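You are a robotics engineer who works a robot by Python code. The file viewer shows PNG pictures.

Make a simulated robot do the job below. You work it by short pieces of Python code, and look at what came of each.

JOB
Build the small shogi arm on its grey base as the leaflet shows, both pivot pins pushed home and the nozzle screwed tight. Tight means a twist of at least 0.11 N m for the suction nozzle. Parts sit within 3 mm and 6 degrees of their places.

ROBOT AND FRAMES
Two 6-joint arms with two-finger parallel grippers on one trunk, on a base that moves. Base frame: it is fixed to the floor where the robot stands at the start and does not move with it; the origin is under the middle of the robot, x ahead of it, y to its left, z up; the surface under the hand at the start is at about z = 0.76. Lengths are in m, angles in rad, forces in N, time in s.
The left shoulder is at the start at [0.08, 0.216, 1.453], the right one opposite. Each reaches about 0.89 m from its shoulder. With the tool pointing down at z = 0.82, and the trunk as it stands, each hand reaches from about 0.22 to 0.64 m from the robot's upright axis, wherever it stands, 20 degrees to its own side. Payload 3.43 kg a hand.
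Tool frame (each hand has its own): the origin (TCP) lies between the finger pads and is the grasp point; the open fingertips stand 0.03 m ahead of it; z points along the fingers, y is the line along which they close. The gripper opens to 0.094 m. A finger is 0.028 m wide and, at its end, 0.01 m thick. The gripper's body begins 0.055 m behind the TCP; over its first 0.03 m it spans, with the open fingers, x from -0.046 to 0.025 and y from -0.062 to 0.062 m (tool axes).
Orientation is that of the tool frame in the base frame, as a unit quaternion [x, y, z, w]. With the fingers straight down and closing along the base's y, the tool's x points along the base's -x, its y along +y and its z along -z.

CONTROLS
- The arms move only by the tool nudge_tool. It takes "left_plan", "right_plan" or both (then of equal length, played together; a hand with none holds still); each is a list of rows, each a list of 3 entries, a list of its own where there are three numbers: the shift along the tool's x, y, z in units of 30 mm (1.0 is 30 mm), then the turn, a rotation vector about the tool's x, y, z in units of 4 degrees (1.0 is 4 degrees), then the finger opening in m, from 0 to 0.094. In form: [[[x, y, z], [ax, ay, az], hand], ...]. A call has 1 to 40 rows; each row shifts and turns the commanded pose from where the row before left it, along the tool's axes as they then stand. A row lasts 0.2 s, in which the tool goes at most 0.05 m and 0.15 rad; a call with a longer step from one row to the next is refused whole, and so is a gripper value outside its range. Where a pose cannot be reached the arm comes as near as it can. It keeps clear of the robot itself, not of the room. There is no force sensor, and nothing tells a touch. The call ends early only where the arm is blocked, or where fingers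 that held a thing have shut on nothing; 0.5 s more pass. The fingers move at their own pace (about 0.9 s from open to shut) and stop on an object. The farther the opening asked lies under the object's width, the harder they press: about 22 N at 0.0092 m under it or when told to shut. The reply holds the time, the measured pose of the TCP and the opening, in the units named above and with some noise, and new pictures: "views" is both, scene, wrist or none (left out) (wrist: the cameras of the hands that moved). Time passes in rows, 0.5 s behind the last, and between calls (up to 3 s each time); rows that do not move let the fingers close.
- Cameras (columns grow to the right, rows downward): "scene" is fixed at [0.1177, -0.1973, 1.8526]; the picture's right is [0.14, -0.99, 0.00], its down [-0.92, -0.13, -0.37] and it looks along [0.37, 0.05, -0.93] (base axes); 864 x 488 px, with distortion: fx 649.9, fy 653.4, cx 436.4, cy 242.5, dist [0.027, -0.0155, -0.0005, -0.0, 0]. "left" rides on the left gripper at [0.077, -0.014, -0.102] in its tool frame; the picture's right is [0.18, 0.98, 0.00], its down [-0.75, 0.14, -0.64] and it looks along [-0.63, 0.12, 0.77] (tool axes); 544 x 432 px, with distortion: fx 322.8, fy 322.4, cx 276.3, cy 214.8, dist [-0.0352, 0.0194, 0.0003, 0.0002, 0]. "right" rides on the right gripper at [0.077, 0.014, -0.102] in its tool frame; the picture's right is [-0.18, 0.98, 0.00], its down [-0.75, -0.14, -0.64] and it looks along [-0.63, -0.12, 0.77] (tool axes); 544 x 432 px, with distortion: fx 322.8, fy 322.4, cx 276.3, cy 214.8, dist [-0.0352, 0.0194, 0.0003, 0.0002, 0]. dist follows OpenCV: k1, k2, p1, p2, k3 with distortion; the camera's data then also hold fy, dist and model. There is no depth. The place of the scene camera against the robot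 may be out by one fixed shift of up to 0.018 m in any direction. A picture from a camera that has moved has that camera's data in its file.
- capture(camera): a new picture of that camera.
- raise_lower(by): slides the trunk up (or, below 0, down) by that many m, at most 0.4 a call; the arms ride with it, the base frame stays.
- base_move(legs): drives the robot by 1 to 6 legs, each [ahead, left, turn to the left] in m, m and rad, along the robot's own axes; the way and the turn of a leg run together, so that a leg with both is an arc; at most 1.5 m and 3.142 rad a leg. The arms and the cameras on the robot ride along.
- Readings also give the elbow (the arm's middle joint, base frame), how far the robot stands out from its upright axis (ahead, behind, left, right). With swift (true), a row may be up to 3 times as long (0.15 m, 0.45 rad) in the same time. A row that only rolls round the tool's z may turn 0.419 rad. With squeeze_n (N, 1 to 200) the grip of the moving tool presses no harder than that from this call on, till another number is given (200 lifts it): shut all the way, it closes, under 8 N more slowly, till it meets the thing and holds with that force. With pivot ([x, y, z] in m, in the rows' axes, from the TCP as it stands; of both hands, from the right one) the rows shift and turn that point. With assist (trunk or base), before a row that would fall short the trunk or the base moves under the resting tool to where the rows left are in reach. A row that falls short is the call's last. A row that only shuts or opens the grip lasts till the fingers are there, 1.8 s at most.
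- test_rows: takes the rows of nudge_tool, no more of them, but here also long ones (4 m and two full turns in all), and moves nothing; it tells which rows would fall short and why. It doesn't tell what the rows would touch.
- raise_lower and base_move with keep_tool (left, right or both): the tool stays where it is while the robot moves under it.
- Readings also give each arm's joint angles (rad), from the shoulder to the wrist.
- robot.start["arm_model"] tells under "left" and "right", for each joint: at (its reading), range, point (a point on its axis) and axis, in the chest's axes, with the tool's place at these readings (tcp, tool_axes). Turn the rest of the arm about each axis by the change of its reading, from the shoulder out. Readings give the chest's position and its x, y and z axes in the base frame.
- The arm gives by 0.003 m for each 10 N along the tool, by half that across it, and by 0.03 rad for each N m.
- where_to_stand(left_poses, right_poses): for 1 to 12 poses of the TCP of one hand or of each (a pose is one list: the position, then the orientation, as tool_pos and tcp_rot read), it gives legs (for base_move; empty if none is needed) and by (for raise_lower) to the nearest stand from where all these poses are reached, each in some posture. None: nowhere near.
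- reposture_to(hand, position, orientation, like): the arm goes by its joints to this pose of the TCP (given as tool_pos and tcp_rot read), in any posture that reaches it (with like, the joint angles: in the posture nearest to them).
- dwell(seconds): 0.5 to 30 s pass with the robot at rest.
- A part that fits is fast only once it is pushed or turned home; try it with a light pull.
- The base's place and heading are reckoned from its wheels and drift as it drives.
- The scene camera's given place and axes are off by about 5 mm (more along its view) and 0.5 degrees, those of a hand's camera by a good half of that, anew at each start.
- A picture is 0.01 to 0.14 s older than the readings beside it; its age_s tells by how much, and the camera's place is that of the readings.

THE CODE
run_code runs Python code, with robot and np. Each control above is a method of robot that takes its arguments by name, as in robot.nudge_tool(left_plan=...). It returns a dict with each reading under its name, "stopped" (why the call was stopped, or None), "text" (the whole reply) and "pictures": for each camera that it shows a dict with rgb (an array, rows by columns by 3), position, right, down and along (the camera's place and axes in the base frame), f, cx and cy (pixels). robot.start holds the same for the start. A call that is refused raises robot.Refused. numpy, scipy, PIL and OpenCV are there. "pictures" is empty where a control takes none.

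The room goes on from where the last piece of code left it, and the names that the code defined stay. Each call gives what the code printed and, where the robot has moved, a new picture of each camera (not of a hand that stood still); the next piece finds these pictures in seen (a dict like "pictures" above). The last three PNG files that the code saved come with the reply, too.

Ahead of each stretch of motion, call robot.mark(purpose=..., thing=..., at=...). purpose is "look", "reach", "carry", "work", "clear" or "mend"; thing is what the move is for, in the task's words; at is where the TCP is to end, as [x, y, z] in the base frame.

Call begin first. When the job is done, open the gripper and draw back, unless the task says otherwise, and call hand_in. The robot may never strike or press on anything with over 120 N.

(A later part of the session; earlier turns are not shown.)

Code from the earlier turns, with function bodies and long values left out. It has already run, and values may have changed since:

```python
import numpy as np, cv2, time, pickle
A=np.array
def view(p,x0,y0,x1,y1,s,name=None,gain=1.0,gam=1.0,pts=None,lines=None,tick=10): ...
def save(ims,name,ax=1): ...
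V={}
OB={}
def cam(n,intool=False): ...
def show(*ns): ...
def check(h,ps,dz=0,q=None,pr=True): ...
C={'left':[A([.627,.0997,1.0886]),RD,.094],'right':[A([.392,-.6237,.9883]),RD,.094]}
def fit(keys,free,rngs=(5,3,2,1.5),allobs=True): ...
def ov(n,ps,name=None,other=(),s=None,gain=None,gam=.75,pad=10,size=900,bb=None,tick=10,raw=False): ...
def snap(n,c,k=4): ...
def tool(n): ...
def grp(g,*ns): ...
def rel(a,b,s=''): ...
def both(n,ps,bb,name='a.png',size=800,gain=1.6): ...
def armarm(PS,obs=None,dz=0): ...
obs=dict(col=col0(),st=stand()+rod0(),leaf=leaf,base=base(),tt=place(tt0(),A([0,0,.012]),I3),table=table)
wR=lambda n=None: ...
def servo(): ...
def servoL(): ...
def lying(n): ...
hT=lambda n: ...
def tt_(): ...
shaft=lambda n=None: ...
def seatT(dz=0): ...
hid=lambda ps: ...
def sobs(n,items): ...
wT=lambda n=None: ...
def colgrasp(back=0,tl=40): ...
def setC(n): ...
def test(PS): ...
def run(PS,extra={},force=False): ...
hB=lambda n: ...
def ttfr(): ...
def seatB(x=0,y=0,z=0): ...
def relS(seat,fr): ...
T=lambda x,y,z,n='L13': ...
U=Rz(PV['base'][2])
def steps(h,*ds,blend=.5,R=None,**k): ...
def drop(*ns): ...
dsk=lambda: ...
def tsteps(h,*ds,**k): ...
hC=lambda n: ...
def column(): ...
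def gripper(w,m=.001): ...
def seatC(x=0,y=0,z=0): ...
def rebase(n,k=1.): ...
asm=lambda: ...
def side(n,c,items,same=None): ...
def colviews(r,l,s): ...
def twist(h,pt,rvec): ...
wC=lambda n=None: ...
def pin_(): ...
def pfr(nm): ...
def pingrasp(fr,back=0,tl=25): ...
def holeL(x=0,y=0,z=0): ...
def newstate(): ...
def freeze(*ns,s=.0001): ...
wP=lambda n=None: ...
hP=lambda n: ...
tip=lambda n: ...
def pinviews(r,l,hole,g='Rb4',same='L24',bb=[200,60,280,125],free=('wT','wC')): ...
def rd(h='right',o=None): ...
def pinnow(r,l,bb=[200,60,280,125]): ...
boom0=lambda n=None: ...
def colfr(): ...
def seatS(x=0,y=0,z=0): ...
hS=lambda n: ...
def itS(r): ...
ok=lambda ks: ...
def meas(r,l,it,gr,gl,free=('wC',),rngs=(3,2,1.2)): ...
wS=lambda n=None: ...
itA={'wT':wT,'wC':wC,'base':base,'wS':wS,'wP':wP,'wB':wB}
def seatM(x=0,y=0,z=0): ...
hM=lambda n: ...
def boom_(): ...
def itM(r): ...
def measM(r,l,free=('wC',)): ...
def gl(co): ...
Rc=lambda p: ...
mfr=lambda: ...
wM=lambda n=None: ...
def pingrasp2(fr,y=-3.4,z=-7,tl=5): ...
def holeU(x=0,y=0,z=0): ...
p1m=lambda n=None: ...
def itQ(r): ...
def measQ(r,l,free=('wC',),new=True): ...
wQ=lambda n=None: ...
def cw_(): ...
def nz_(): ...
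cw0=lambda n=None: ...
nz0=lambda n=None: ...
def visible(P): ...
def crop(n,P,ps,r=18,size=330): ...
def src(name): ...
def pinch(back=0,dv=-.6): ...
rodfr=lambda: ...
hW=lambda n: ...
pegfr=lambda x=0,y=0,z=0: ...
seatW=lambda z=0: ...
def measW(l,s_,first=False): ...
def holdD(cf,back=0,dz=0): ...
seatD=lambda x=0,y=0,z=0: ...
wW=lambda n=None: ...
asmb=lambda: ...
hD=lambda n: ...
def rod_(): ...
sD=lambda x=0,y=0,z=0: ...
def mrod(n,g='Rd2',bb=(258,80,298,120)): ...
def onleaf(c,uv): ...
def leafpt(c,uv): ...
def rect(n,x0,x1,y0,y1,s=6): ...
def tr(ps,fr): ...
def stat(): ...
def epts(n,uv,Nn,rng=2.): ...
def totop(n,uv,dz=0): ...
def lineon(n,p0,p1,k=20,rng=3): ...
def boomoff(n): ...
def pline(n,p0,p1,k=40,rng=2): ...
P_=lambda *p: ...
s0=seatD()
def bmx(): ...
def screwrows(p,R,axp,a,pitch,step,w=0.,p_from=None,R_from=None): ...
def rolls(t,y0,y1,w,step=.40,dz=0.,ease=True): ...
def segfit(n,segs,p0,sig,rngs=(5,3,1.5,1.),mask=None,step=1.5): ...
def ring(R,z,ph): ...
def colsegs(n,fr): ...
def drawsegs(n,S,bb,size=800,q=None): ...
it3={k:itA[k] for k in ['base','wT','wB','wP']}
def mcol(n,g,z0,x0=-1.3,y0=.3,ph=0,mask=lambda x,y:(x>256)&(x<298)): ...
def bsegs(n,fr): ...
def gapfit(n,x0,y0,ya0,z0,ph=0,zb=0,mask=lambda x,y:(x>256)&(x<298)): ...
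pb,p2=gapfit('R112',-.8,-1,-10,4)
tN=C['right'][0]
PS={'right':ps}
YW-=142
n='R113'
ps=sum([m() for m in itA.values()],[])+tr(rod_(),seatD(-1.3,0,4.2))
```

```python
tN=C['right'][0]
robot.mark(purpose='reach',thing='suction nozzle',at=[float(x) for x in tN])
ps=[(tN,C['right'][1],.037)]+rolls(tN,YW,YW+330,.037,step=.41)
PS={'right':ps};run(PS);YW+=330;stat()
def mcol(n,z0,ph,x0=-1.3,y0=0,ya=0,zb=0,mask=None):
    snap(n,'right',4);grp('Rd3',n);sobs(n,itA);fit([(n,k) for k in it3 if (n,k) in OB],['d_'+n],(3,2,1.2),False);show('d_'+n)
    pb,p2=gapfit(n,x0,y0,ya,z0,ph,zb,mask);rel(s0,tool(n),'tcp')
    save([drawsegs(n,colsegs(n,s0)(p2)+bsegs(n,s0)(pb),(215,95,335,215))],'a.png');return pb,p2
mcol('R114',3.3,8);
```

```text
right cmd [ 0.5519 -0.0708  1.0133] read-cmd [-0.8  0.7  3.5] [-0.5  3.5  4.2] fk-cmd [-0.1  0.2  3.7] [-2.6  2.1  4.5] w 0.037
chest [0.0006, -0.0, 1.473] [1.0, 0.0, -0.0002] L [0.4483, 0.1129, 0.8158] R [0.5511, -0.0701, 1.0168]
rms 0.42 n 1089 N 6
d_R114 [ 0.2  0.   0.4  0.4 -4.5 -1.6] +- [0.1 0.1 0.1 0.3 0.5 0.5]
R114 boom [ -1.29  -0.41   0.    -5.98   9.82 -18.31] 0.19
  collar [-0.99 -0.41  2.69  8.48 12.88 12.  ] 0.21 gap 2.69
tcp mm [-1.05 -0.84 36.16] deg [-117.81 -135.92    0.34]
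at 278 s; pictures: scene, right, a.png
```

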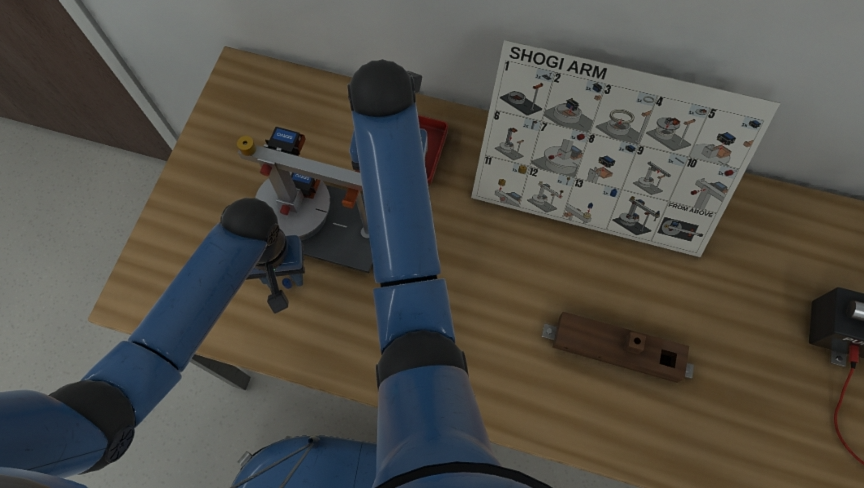

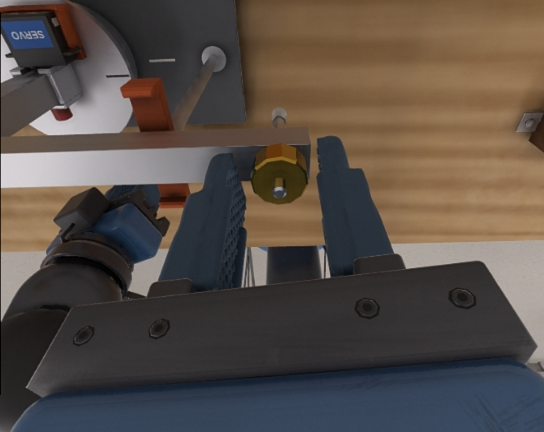

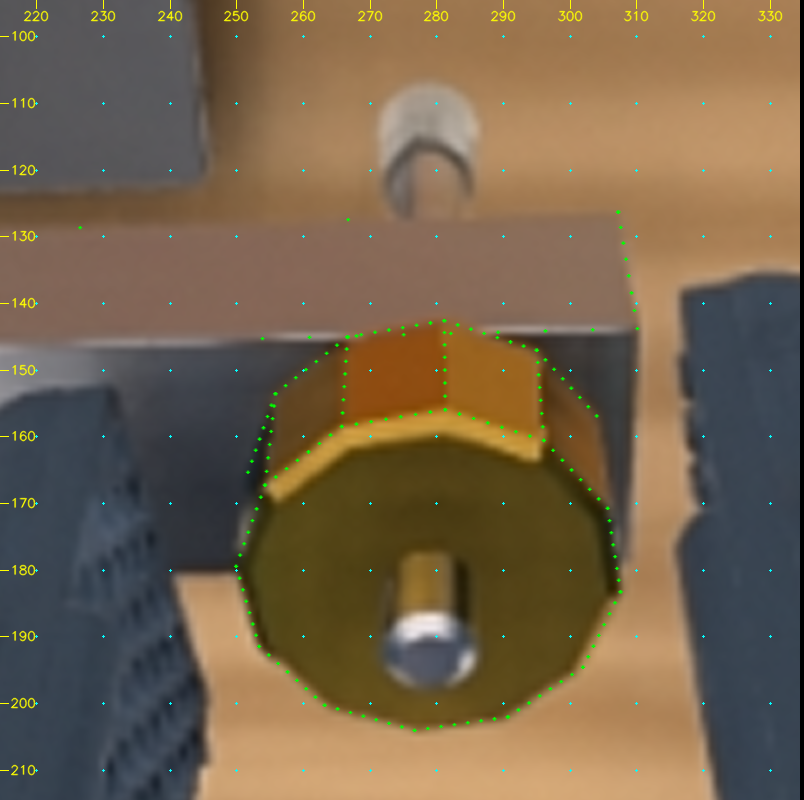

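```python
tN=C['right'][0]+[0,0,.001]
robot.mark(purpose='work',thing='suction nozzle',at=[float(x) for x in tN])
ps=[(tN,C['right'][1],.03),(tN,C['right'][1],0.),(tN,C['right'][1],0.)]+rolls(tN,YW,YW-330,0.,step=.33,dz=-.0012)
PS={'right':ps};run(PS);YW-=330;stat()
n='R115';snap(n,'right',4);grp('Rd3',n)
save([view(cam(k),215,95,335,215,6,None,1.3) for k in['R113','R115']],'a.png')
snap('S39','scene',4)
both('S39',sum([m() for m in itA.values()],[]),(225,115,365,255),'b.png',size=700)
```

```text
right cmd [ 0.5519 -0.0708  1.0131] read-cmd [-0.3  0.8  2.9] [-4.5 -0.5  4.8] fk-cmd [-0.   0.6  3.6] [-2.3 -2.1  3.8] w 0.0247
chest [0.0005, 0.0001, 1.473] [1.0, 0.0, -0.0001] L [0.4482, 0.1129, 0.8159] R [0.5516, -0.07, 1.016]
at 284 s; pictures: scene, right, a.png, b.png
```

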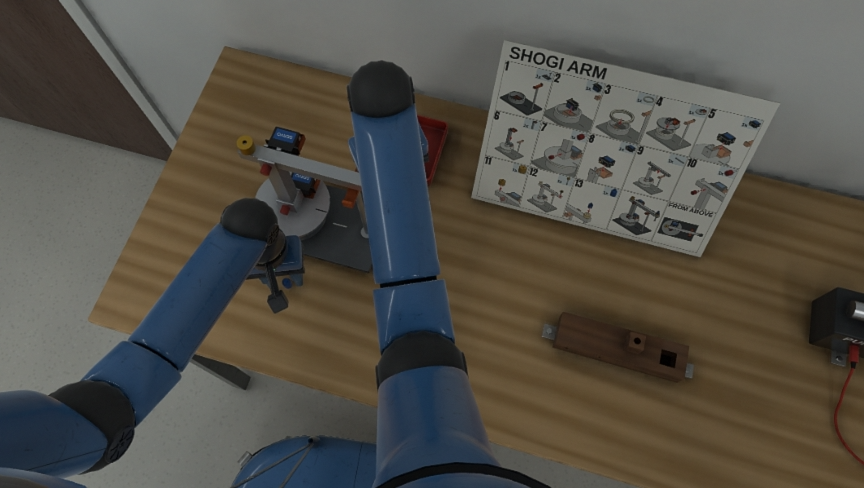

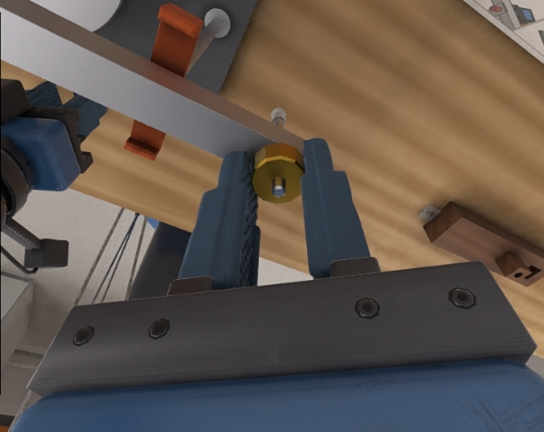

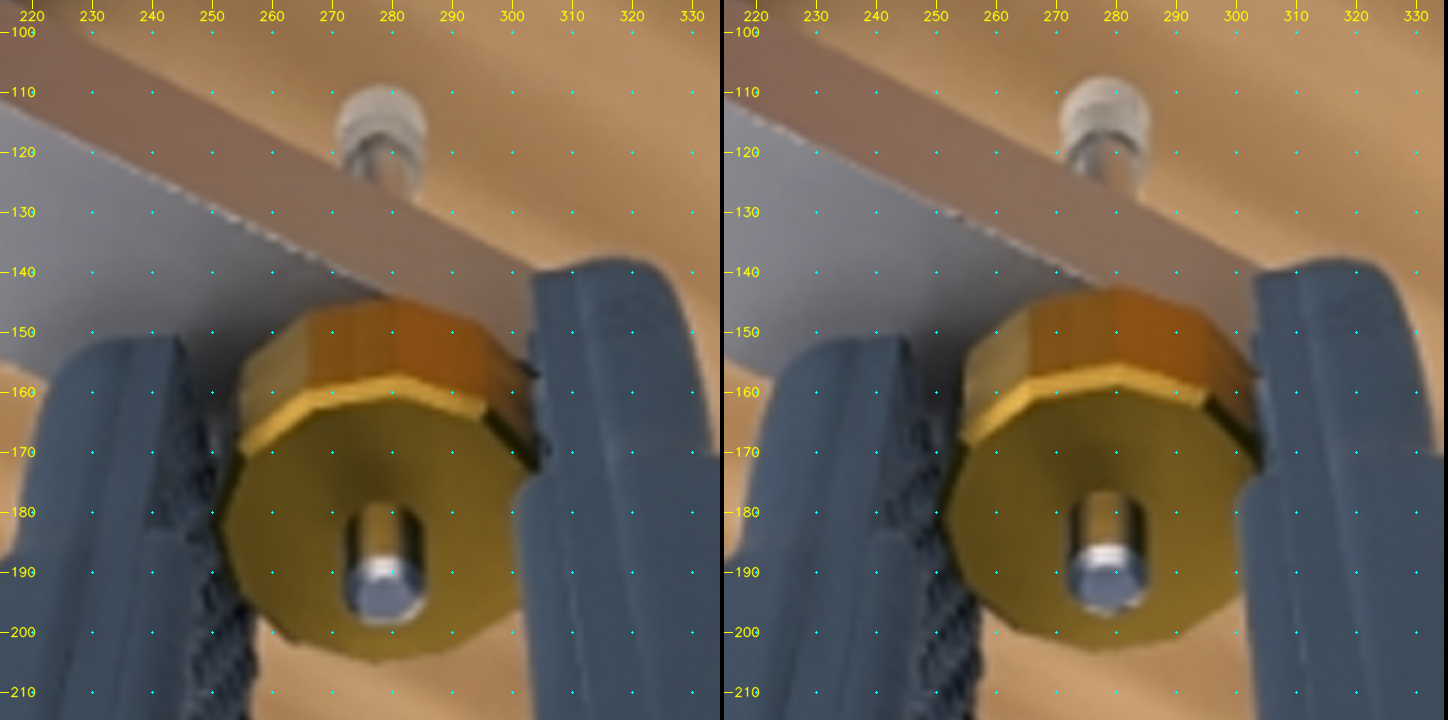

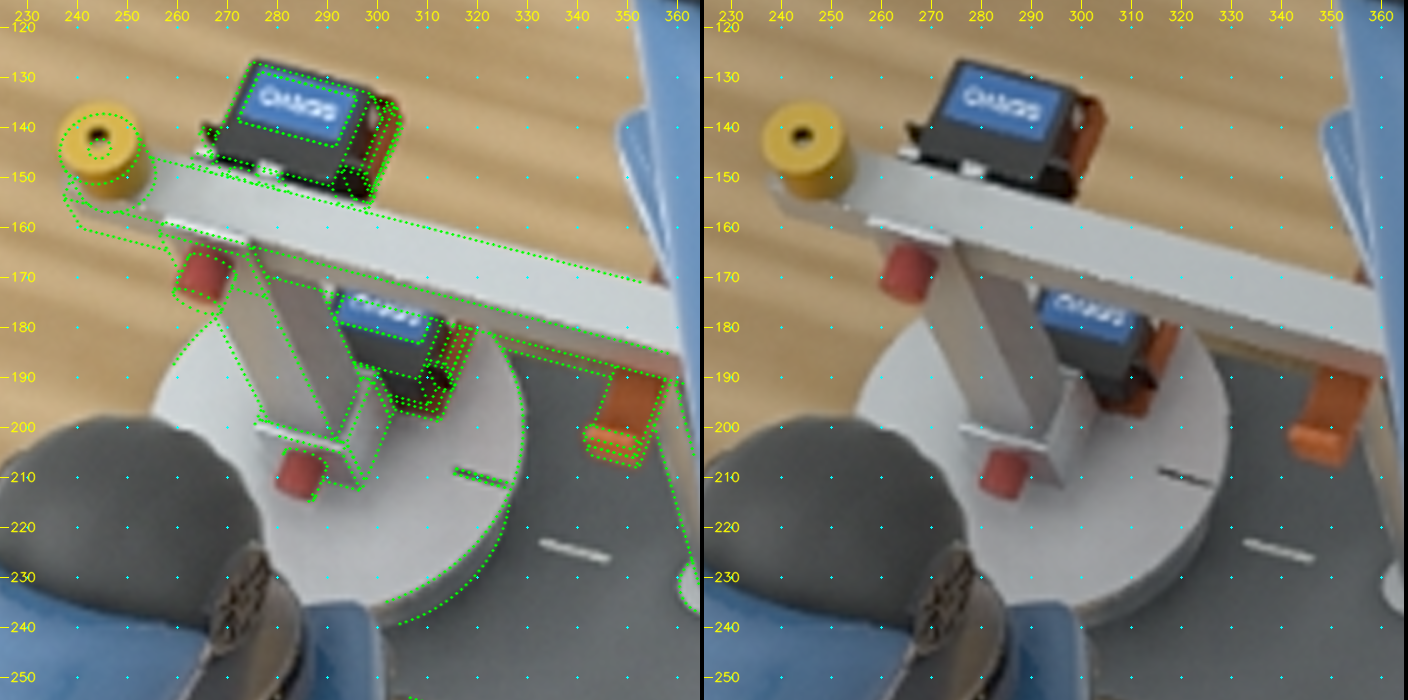

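```python
tN=C['right'][0]+[0,0,.001]
robot.mark(purpose='reach',thing='suction nozzle',at=[float(x) for x in tN])
ps=[(C['right'][0],C['right'][1],.037)]+rolls(C['right'][0],YW,YW+330,.037,step=.41,dz=.001)
PS={'right':ps};run(PS);YW+=330;stat()
mcol('R116',1.2,8);
```

```text
right cmd [ 0.5519 -0.0708  1.0141] read-cmd [0.3 0.6 1.4] [-4.5  1.5  4.2] fk-cmd [0.3 0.2 2.7] [-5.9  3.2  4.6] w 0.0367
chest [0.0006, -0.0, 1.473] [1.0, 0.0, -0.0002] L [0.4483, 0.1129, 0.8158] R [0.5522, -0.0702, 1.0155]
rms 0.4 n 1160 N 6
d_R116 [ 1.  -0.1  1.3  0.5 -1.6 -0.3] +- [0.1 0.1 0.1 0.3 0.4 0.5]
R116 boom [ -2.01   0.26   0.    -4.5    9.78 -27.94] 0.19
  collar [-1.84  0.26  1.7   8.61 12.86 11.88] 0.22 gap 1.70
tcp mm [-1.11  1.02 36.73] deg [117.76 136.    -0.19]
at 288 s; pictures: scene, right, a.png
```

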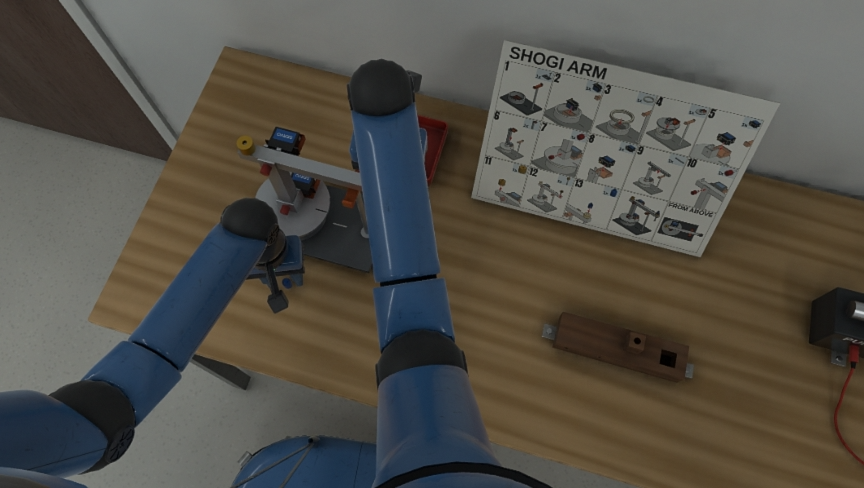

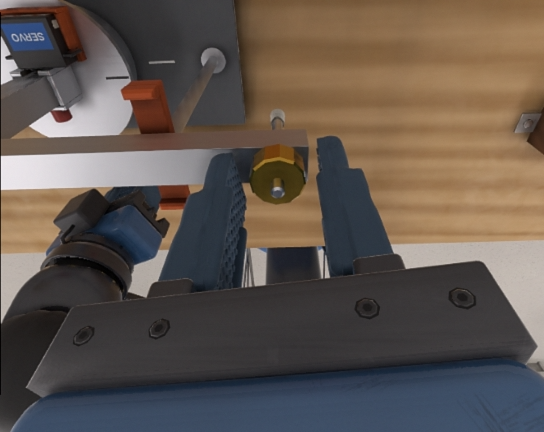

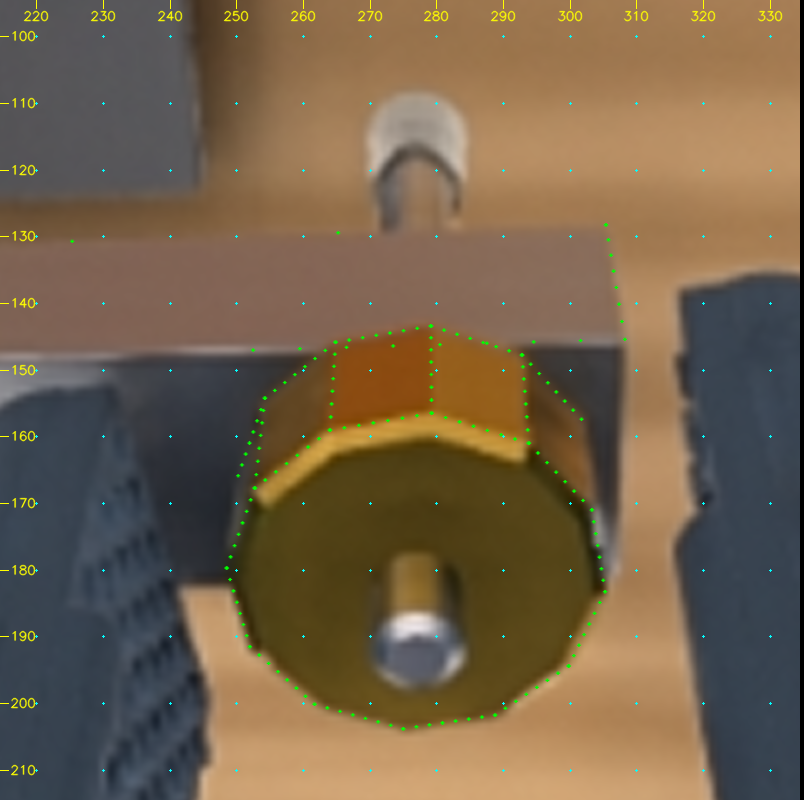

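```python
tN=C['right'][0]+U@A([0,-.6,0])*1e-3
robot.mark(purpose='work',thing='suction nozzle',at=[float(x) for x in tN])
ps=[(tN,C['right'][1],.03),(tN,C['right'][1],0.),(tN,C['right'][1],0.)]+rolls(tN,YW,YW-200,0.,step=.3,dz=-.0005)
PS={'right':ps};run(PS);YW-=200;stat();print(YW)
mcol('R117',.8,-12,ya=-10,y0=-1,mask=lambda x,y:(x>256)&(x<298))
snap('S40','scene',4)
both('S40',sum([m() for m in itA.values()],[]),(225,115,365,255),'b.png',size=700)
```

```text
right cmd [ 0.5513 -0.0707  1.0136] read-cmd [1.9 0.8 4. ] [-8.8 -1.8  5.4] fk-cmd [1.7 1.  4.7] [-6.8 -0.1  5.6] w 0.0247
chest [0.0008, -0.0, 1.473] [1.0, 0.0, -0.0004] L [0.4484, 0.1129, 0.8158] R [0.5532, -0.0699, 1.0176]
-19.895811567429917
rms 0.4 n 777 N 6
d_R117 [-0.3  0.2 -0.6  0.7 -1.8  2.5] +- [0.1 0.  0.1 0.3 0.4 0.5]
R117 boom [-1.94 -0.21  0.   -9.09  9.82  3.21] 0.17
  collar [-2.19 -0.21  1.16 -9.59 12.87 12.31] 0.23 gap 1.16
tcp mm [-2.12 -0.04 36.42] deg [-113.8   139.36   -0.13]
at 293 s; pictures: scene, right, a.png, b.png
```

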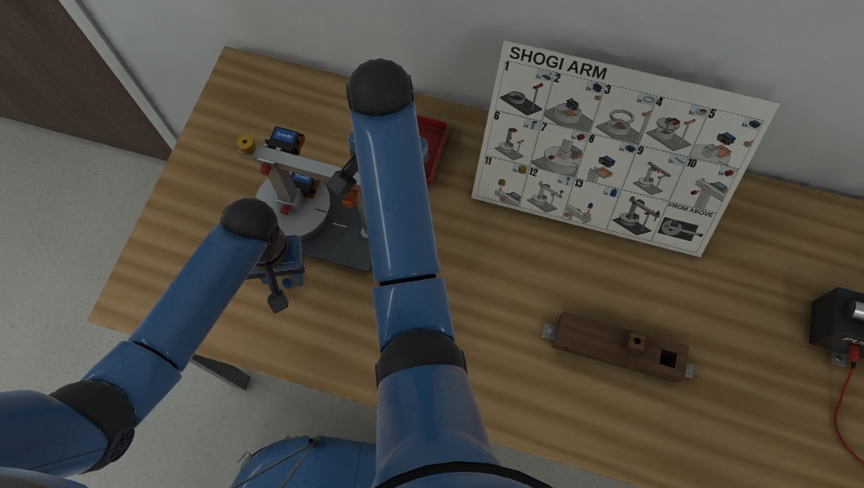

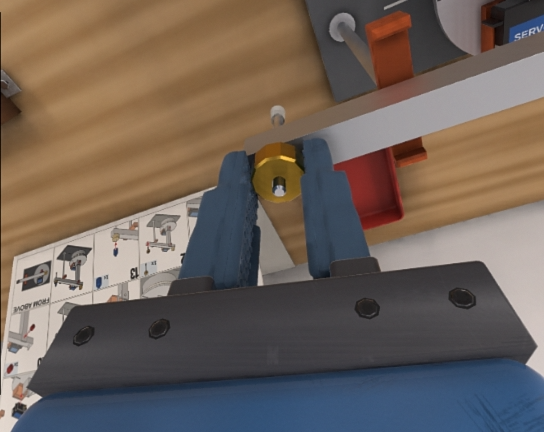

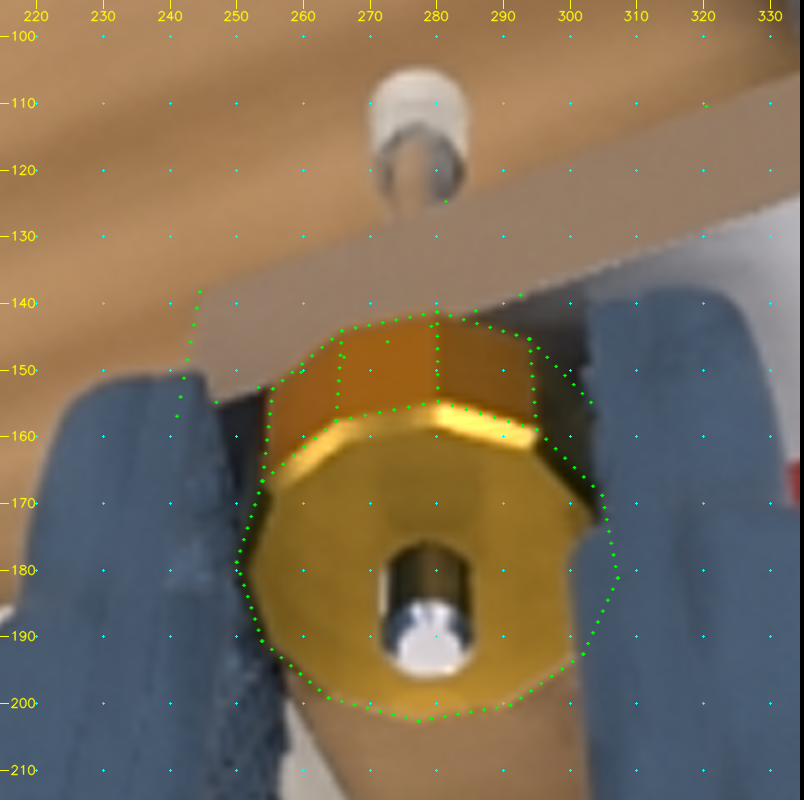

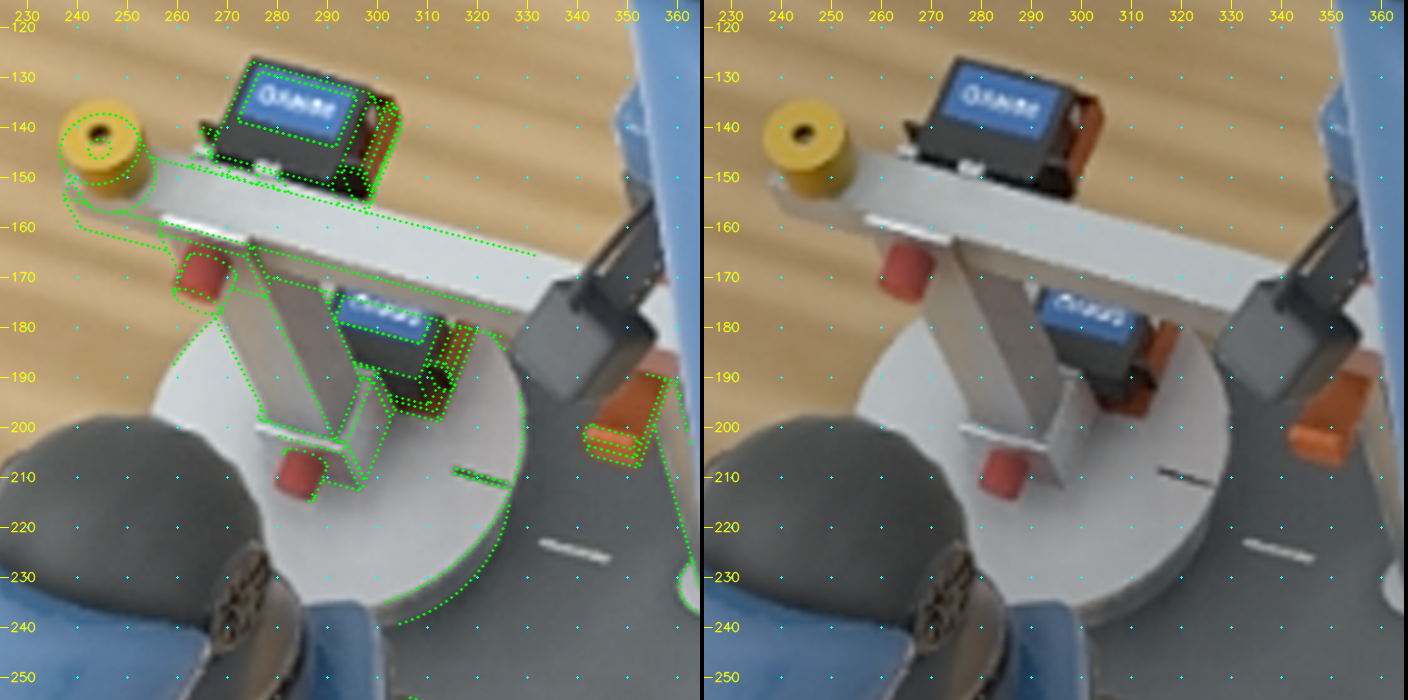

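```python
tN=C['right'][0]
ps=rolls(tN,YW,YW-130,0.,step=.22,dz=0)
PS={'right':ps};run(PS);YW-=130;stat();print(YW)
n='R118';snap(n,'right',4);grp('Rd3',n)
save([view(cam(k),215,95,335,215,6,None,1.3) for k in['R115','R118']],'a.png')
snap('S41','scene',4)
both('S41',sum([m() for m in itA.values()],[]),(225,115,365,255),'b.png',size=700)
```

```text
right cmd [ 0.5513 -0.0707  1.0136] read-cmd [-0.5  0.5  3.5] [-3.1  1.9  4.8] fk-cmd [0.8 0.5 4. ] [-2.9  0.1  1.8] w 0.0247
chest [0.0008, -0.0, 1.473] [1.0, 0.0, -0.0004] L [0.4484, 0.1129, 0.8158] R [0.5508, -0.0702, 1.0171]
-149.89581156742992
at 296 s; pictures: scene, right, a.png, b.png
```

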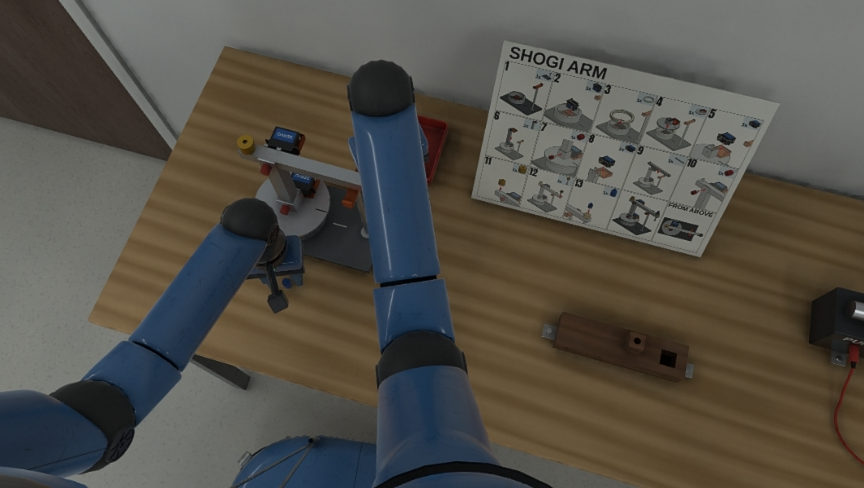

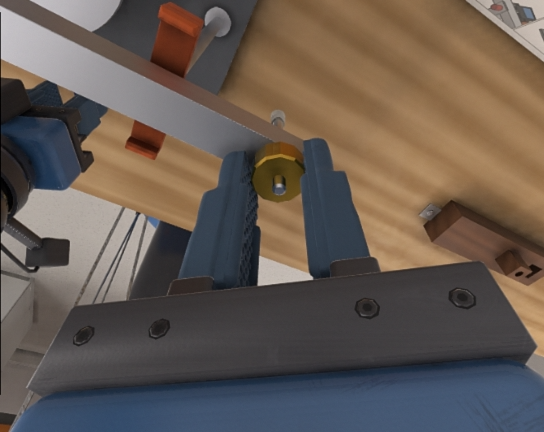

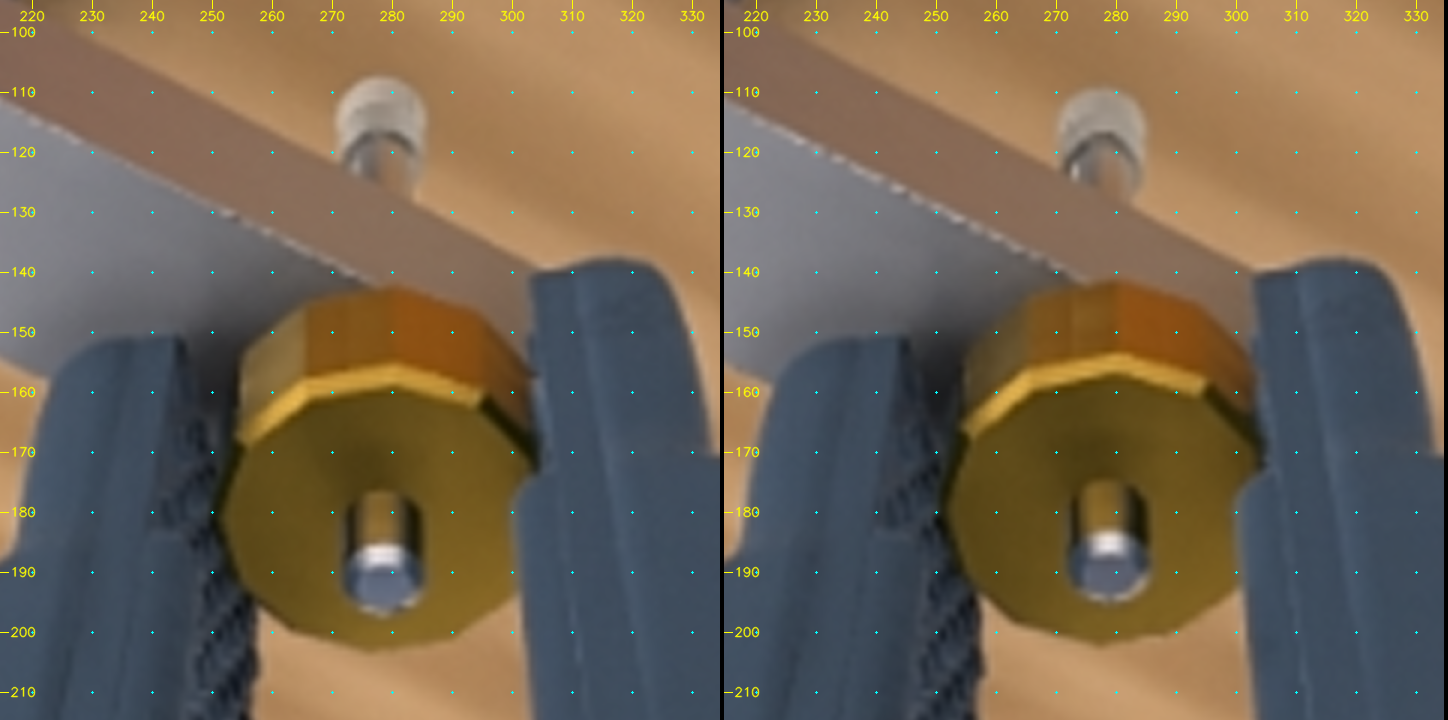

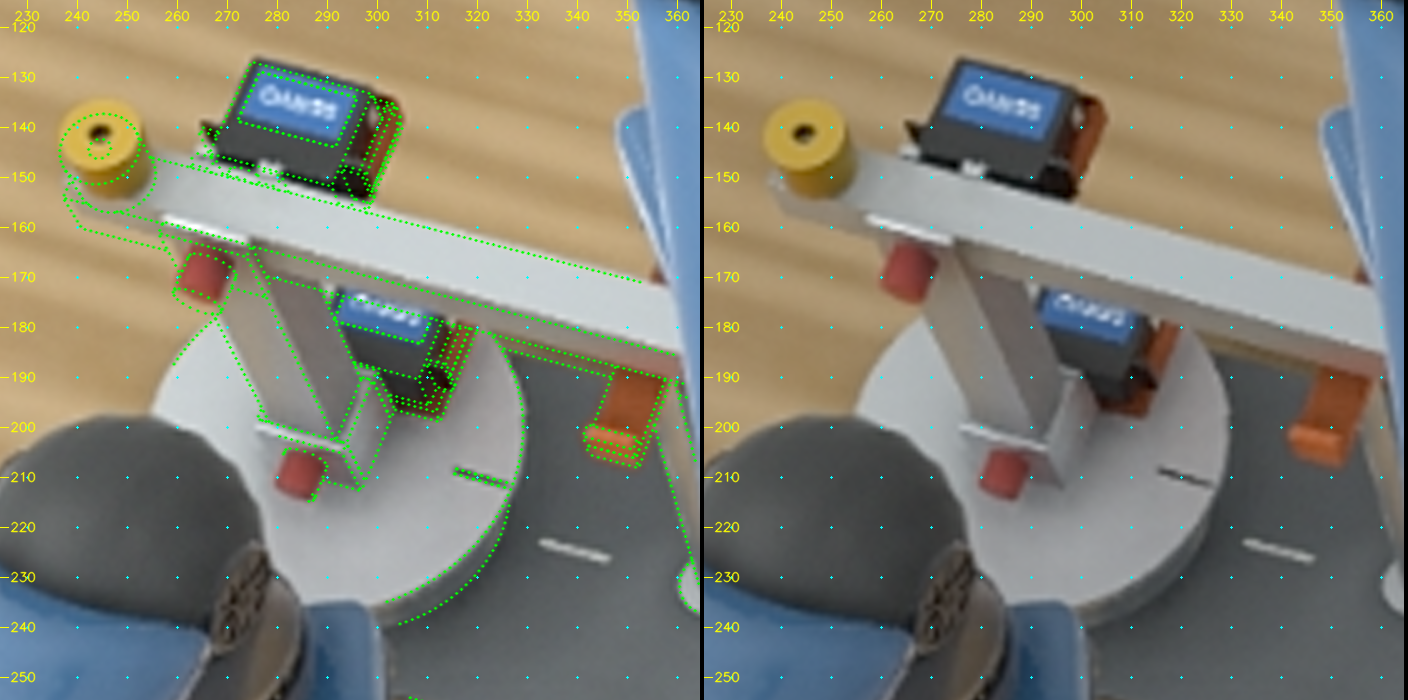

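```python
tN=C['right'][0]
robot.mark(purpose='reach',thing='suction nozzle',at=[float(x) for x in tN])
ps=[(C['right'][0],C['right'][1],.037)]+rolls(C['right'][0],YW,YW+330,.037,step=.41,dz=0)
PS={'right':ps};run(PS);YW+=330;stat()
mcol('R119',.3,8);
save([view(cam(k),235,115,325,215,6,None,1.3) for k in['R114','R116','R119']],'b.png')
```

```text
right cmd [ 0.5513 -0.0707  1.0136] read-cmd [1.1 0.  3. ] [1.5 1.5 8.2] fk-cmd [ 0.9 -0.   4. ] [1.6 1.3 7.8] w 0.0367
chest [0.0007, -0.0, 1.473] [1.0, 0.0, -0.0003] L [0.4484, 0.1129, 0.8158] R [0.5524, -0.0707, 1.0166]
rms 0.4 n 1180 N 6
d_R119 [ 0.7 -0.4  0.1  0.1  0.1 -0.2] +- [0.1 0.1 0.1 0.3 0.4 0.5]
R119 boom [ -1.6   -0.95  -0.   -10.94   9.82 -26.91] 0.17
  collar [-1.62 -0.95  0.2   9.24 12.89 11.91] 0.22 gap 0.20
tcp mm [-0.43  0.37 36.83] deg [-117.53 -136.28    0.71]
at 300 s; pictures: scene, right, a.png, b.png
```

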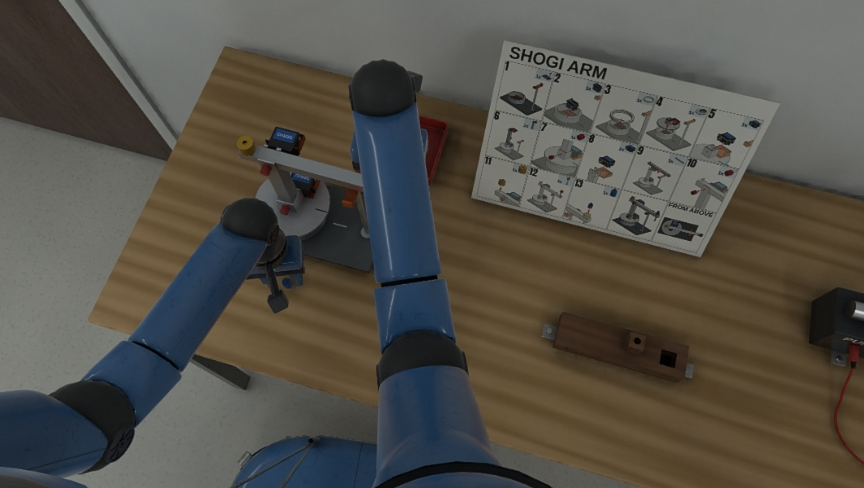

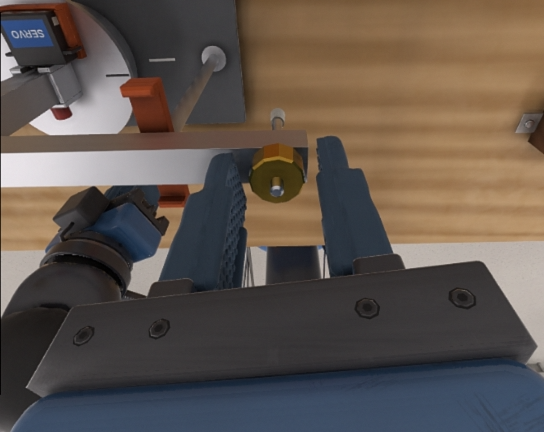

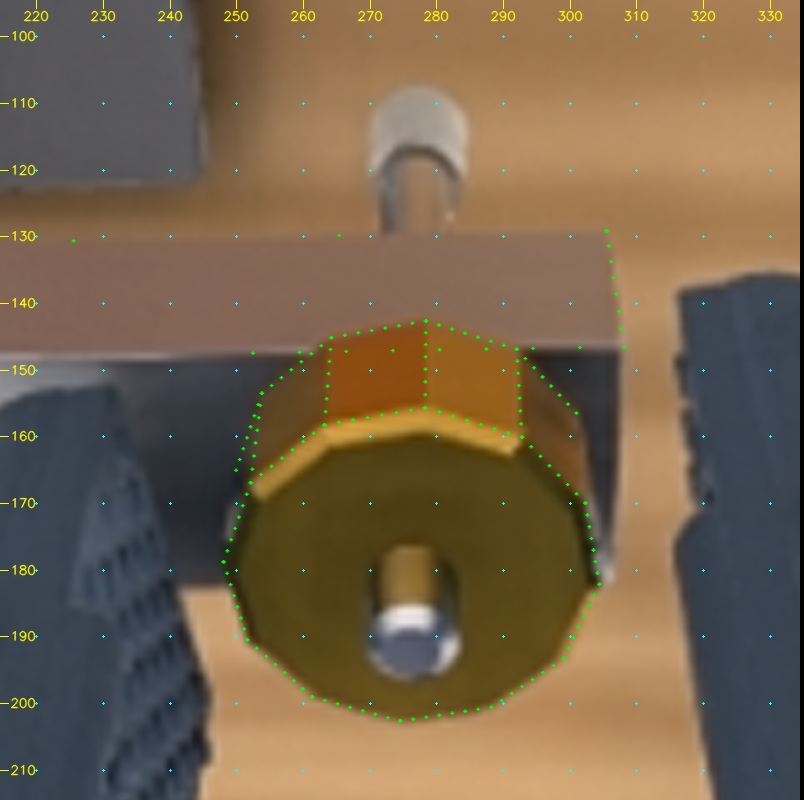

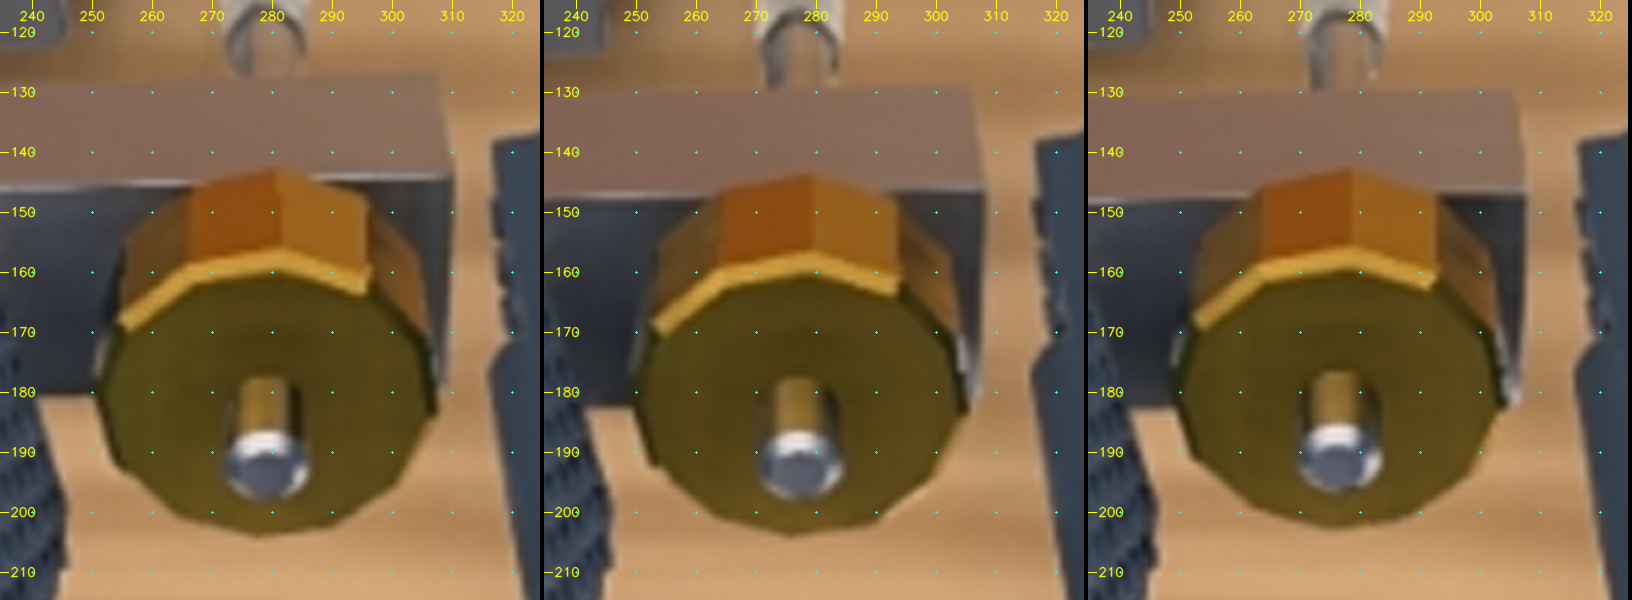

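```python
tN=C['right'][0]+U@A([-.4,-.6,0])*1e-3
robot.mark(purpose='work',thing='suction nozzle',at=[float(x) for x in tN])
ps=[(tN,C['right'][1],.03),(tN,C['right'][1],0.),(tN,C['right'][1],0.)]+rolls(tN,YW,YW-45,0.,step=.14)
PS={'right':ps};run(PS);YW-=45;stat();print(YW)
def phase(n,ph=0):
    t,R=tool(n);fr=(t+R@[0,0,.0365],R@A([[0,1,0],[1,0,0],[0,0,-1.]]))
    p,q,e=segfit(n,colsegs(n,fr),[0,0,0,ph,12.9,12],[3,3,3,20,.02,.1],rngs=(3,2,1.5,1),mask=lambda x,y:(x>256)&(x<298));print(n,'collar in hand',np.round(p,2),round(e,2),'w',V[n]['w'])
    return drawsegs(n,colsegs(n,fr)(p),(225,100,335,215),700)
def tchk(n,s,ph=0):
    snap(n,'right',4);grp('Rd3',n);a=phase(n,ph);snap(s,'scene',4)
    save([a,view(cam(n),225,100,335,215,700/115,None,1.3),ov(s,sum([m() for m in itA.values()],[]),bb=(225,115,345,255),size=700)],'a.png')
phase('R118');phase('R115')
tchk('R120','S42')
```

```text
right cmd [ 0.5507 -0.0702  1.0136] read-cmd [ 0.4 -0.3  4.2] [-3.7  1.3  4. ] fk-cmd [ 0.2 -0.3  4.8] [-2.6 -1.1  5.6] w 0.0246
chest [0.0006, -0.0, 1.473] [1.0, 0.0, -0.0002] L [0.4483, 0.1129, 0.8158] R [0.5511, -0.0705, 1.0178]
135.10418843257008
R118 collar in hand [ 0.14  1.18  2.87  1.46 12.9  11.43] 0.3 w 0.0247
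R115 collar in hand [-0.08  0.26  2.1   0.8  12.9  11.95] 0.16 w 0.0247
R120 collar in hand [  0.01  -0.97  -0.42 -10.36  12.9   11.95] 0.17 w 0.0246
at 304 s; pictures: scene, right, a.png
```

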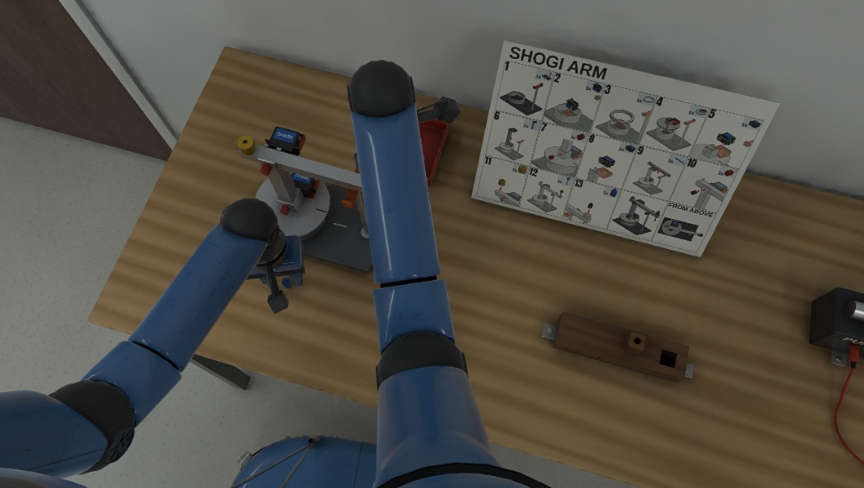

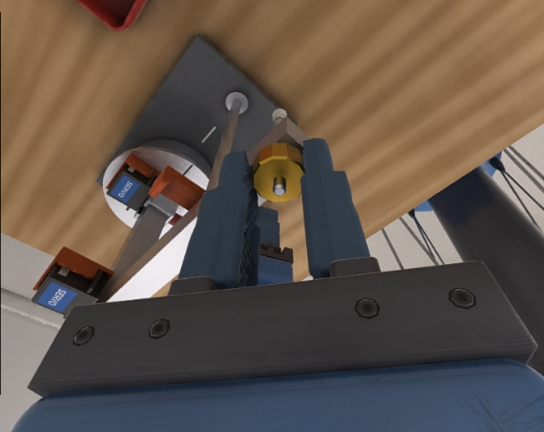

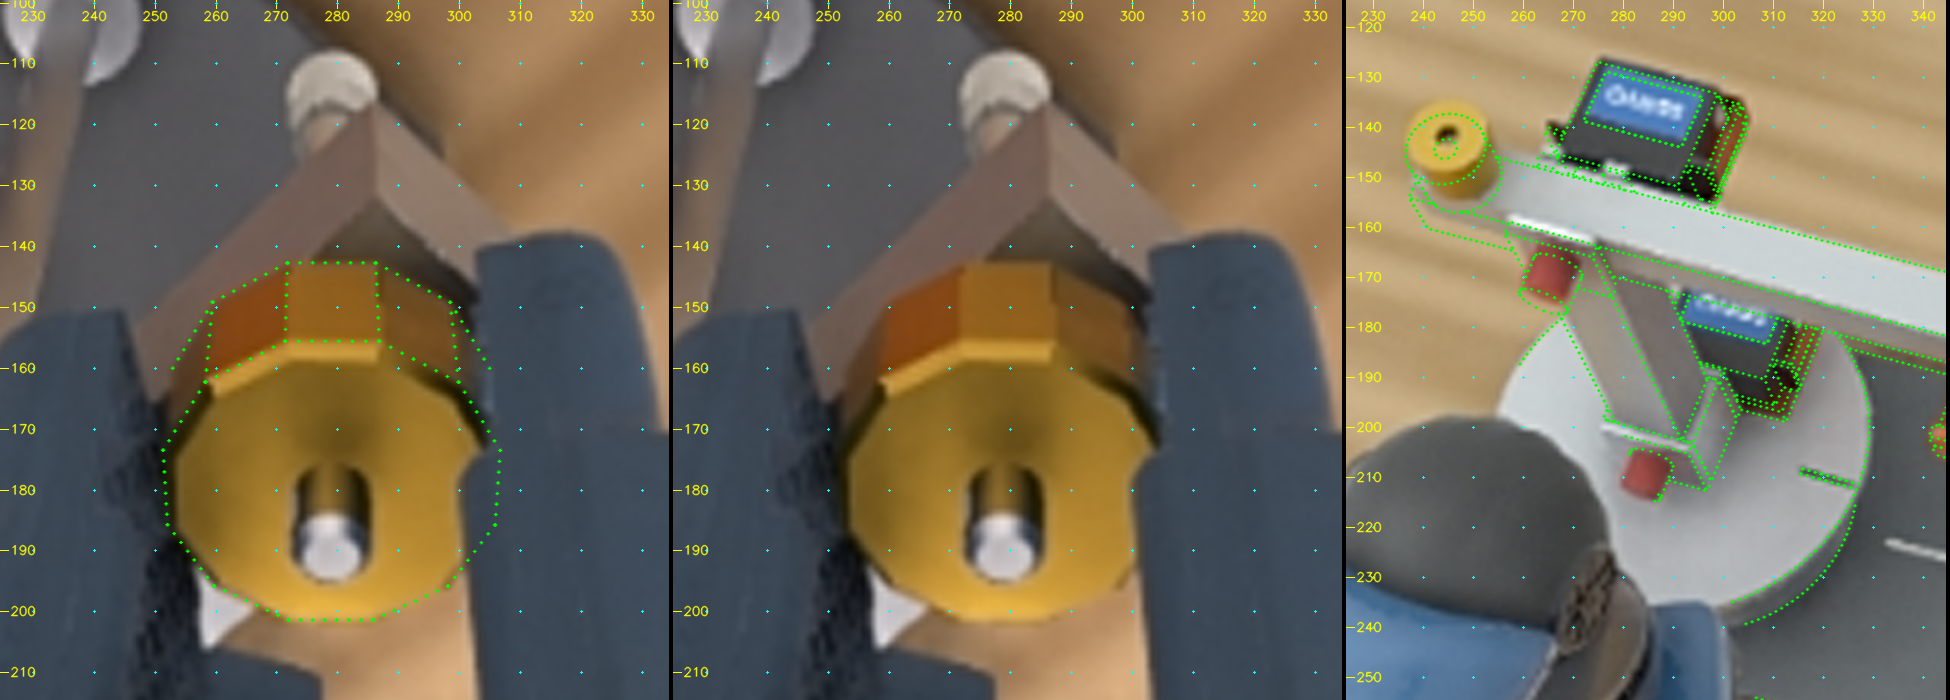

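```python
tN=C['right'][0]
ps=[(tN,C['right'][1],0.),(tN,C['right'][1],0.)]+rolls(tN,YW,YW-14,0.,step=.05)
PS={'right':ps};run(PS,extra={'squeeze_n':13});YW-=14;stat();print(YW)
tchk('R121','S43',ph=-3)
```

```text
right cmd [ 0.5507 -0.0702  1.0136] read-cmd [-0.  -0.5  4.2] [ 0.7 -3.5 11.2] fk-cmd [-0.1 -0.3  5. ] [-0.4 -5.1  9.3] w 0.0238
chest [-0.0, -0.0003, 1.473] [1.0, 0.0, 0.0003] L [0.4478, 0.1142, 0.8144] R [0.5507, -0.0707, 1.0178]
121.10418843257008
R121 collar in hand [ 1.37  5.76 10.53 -5.54 12.9  11.89] 0.4 w 0.0238
at 305 s; pictures: scene, right, a.png
```

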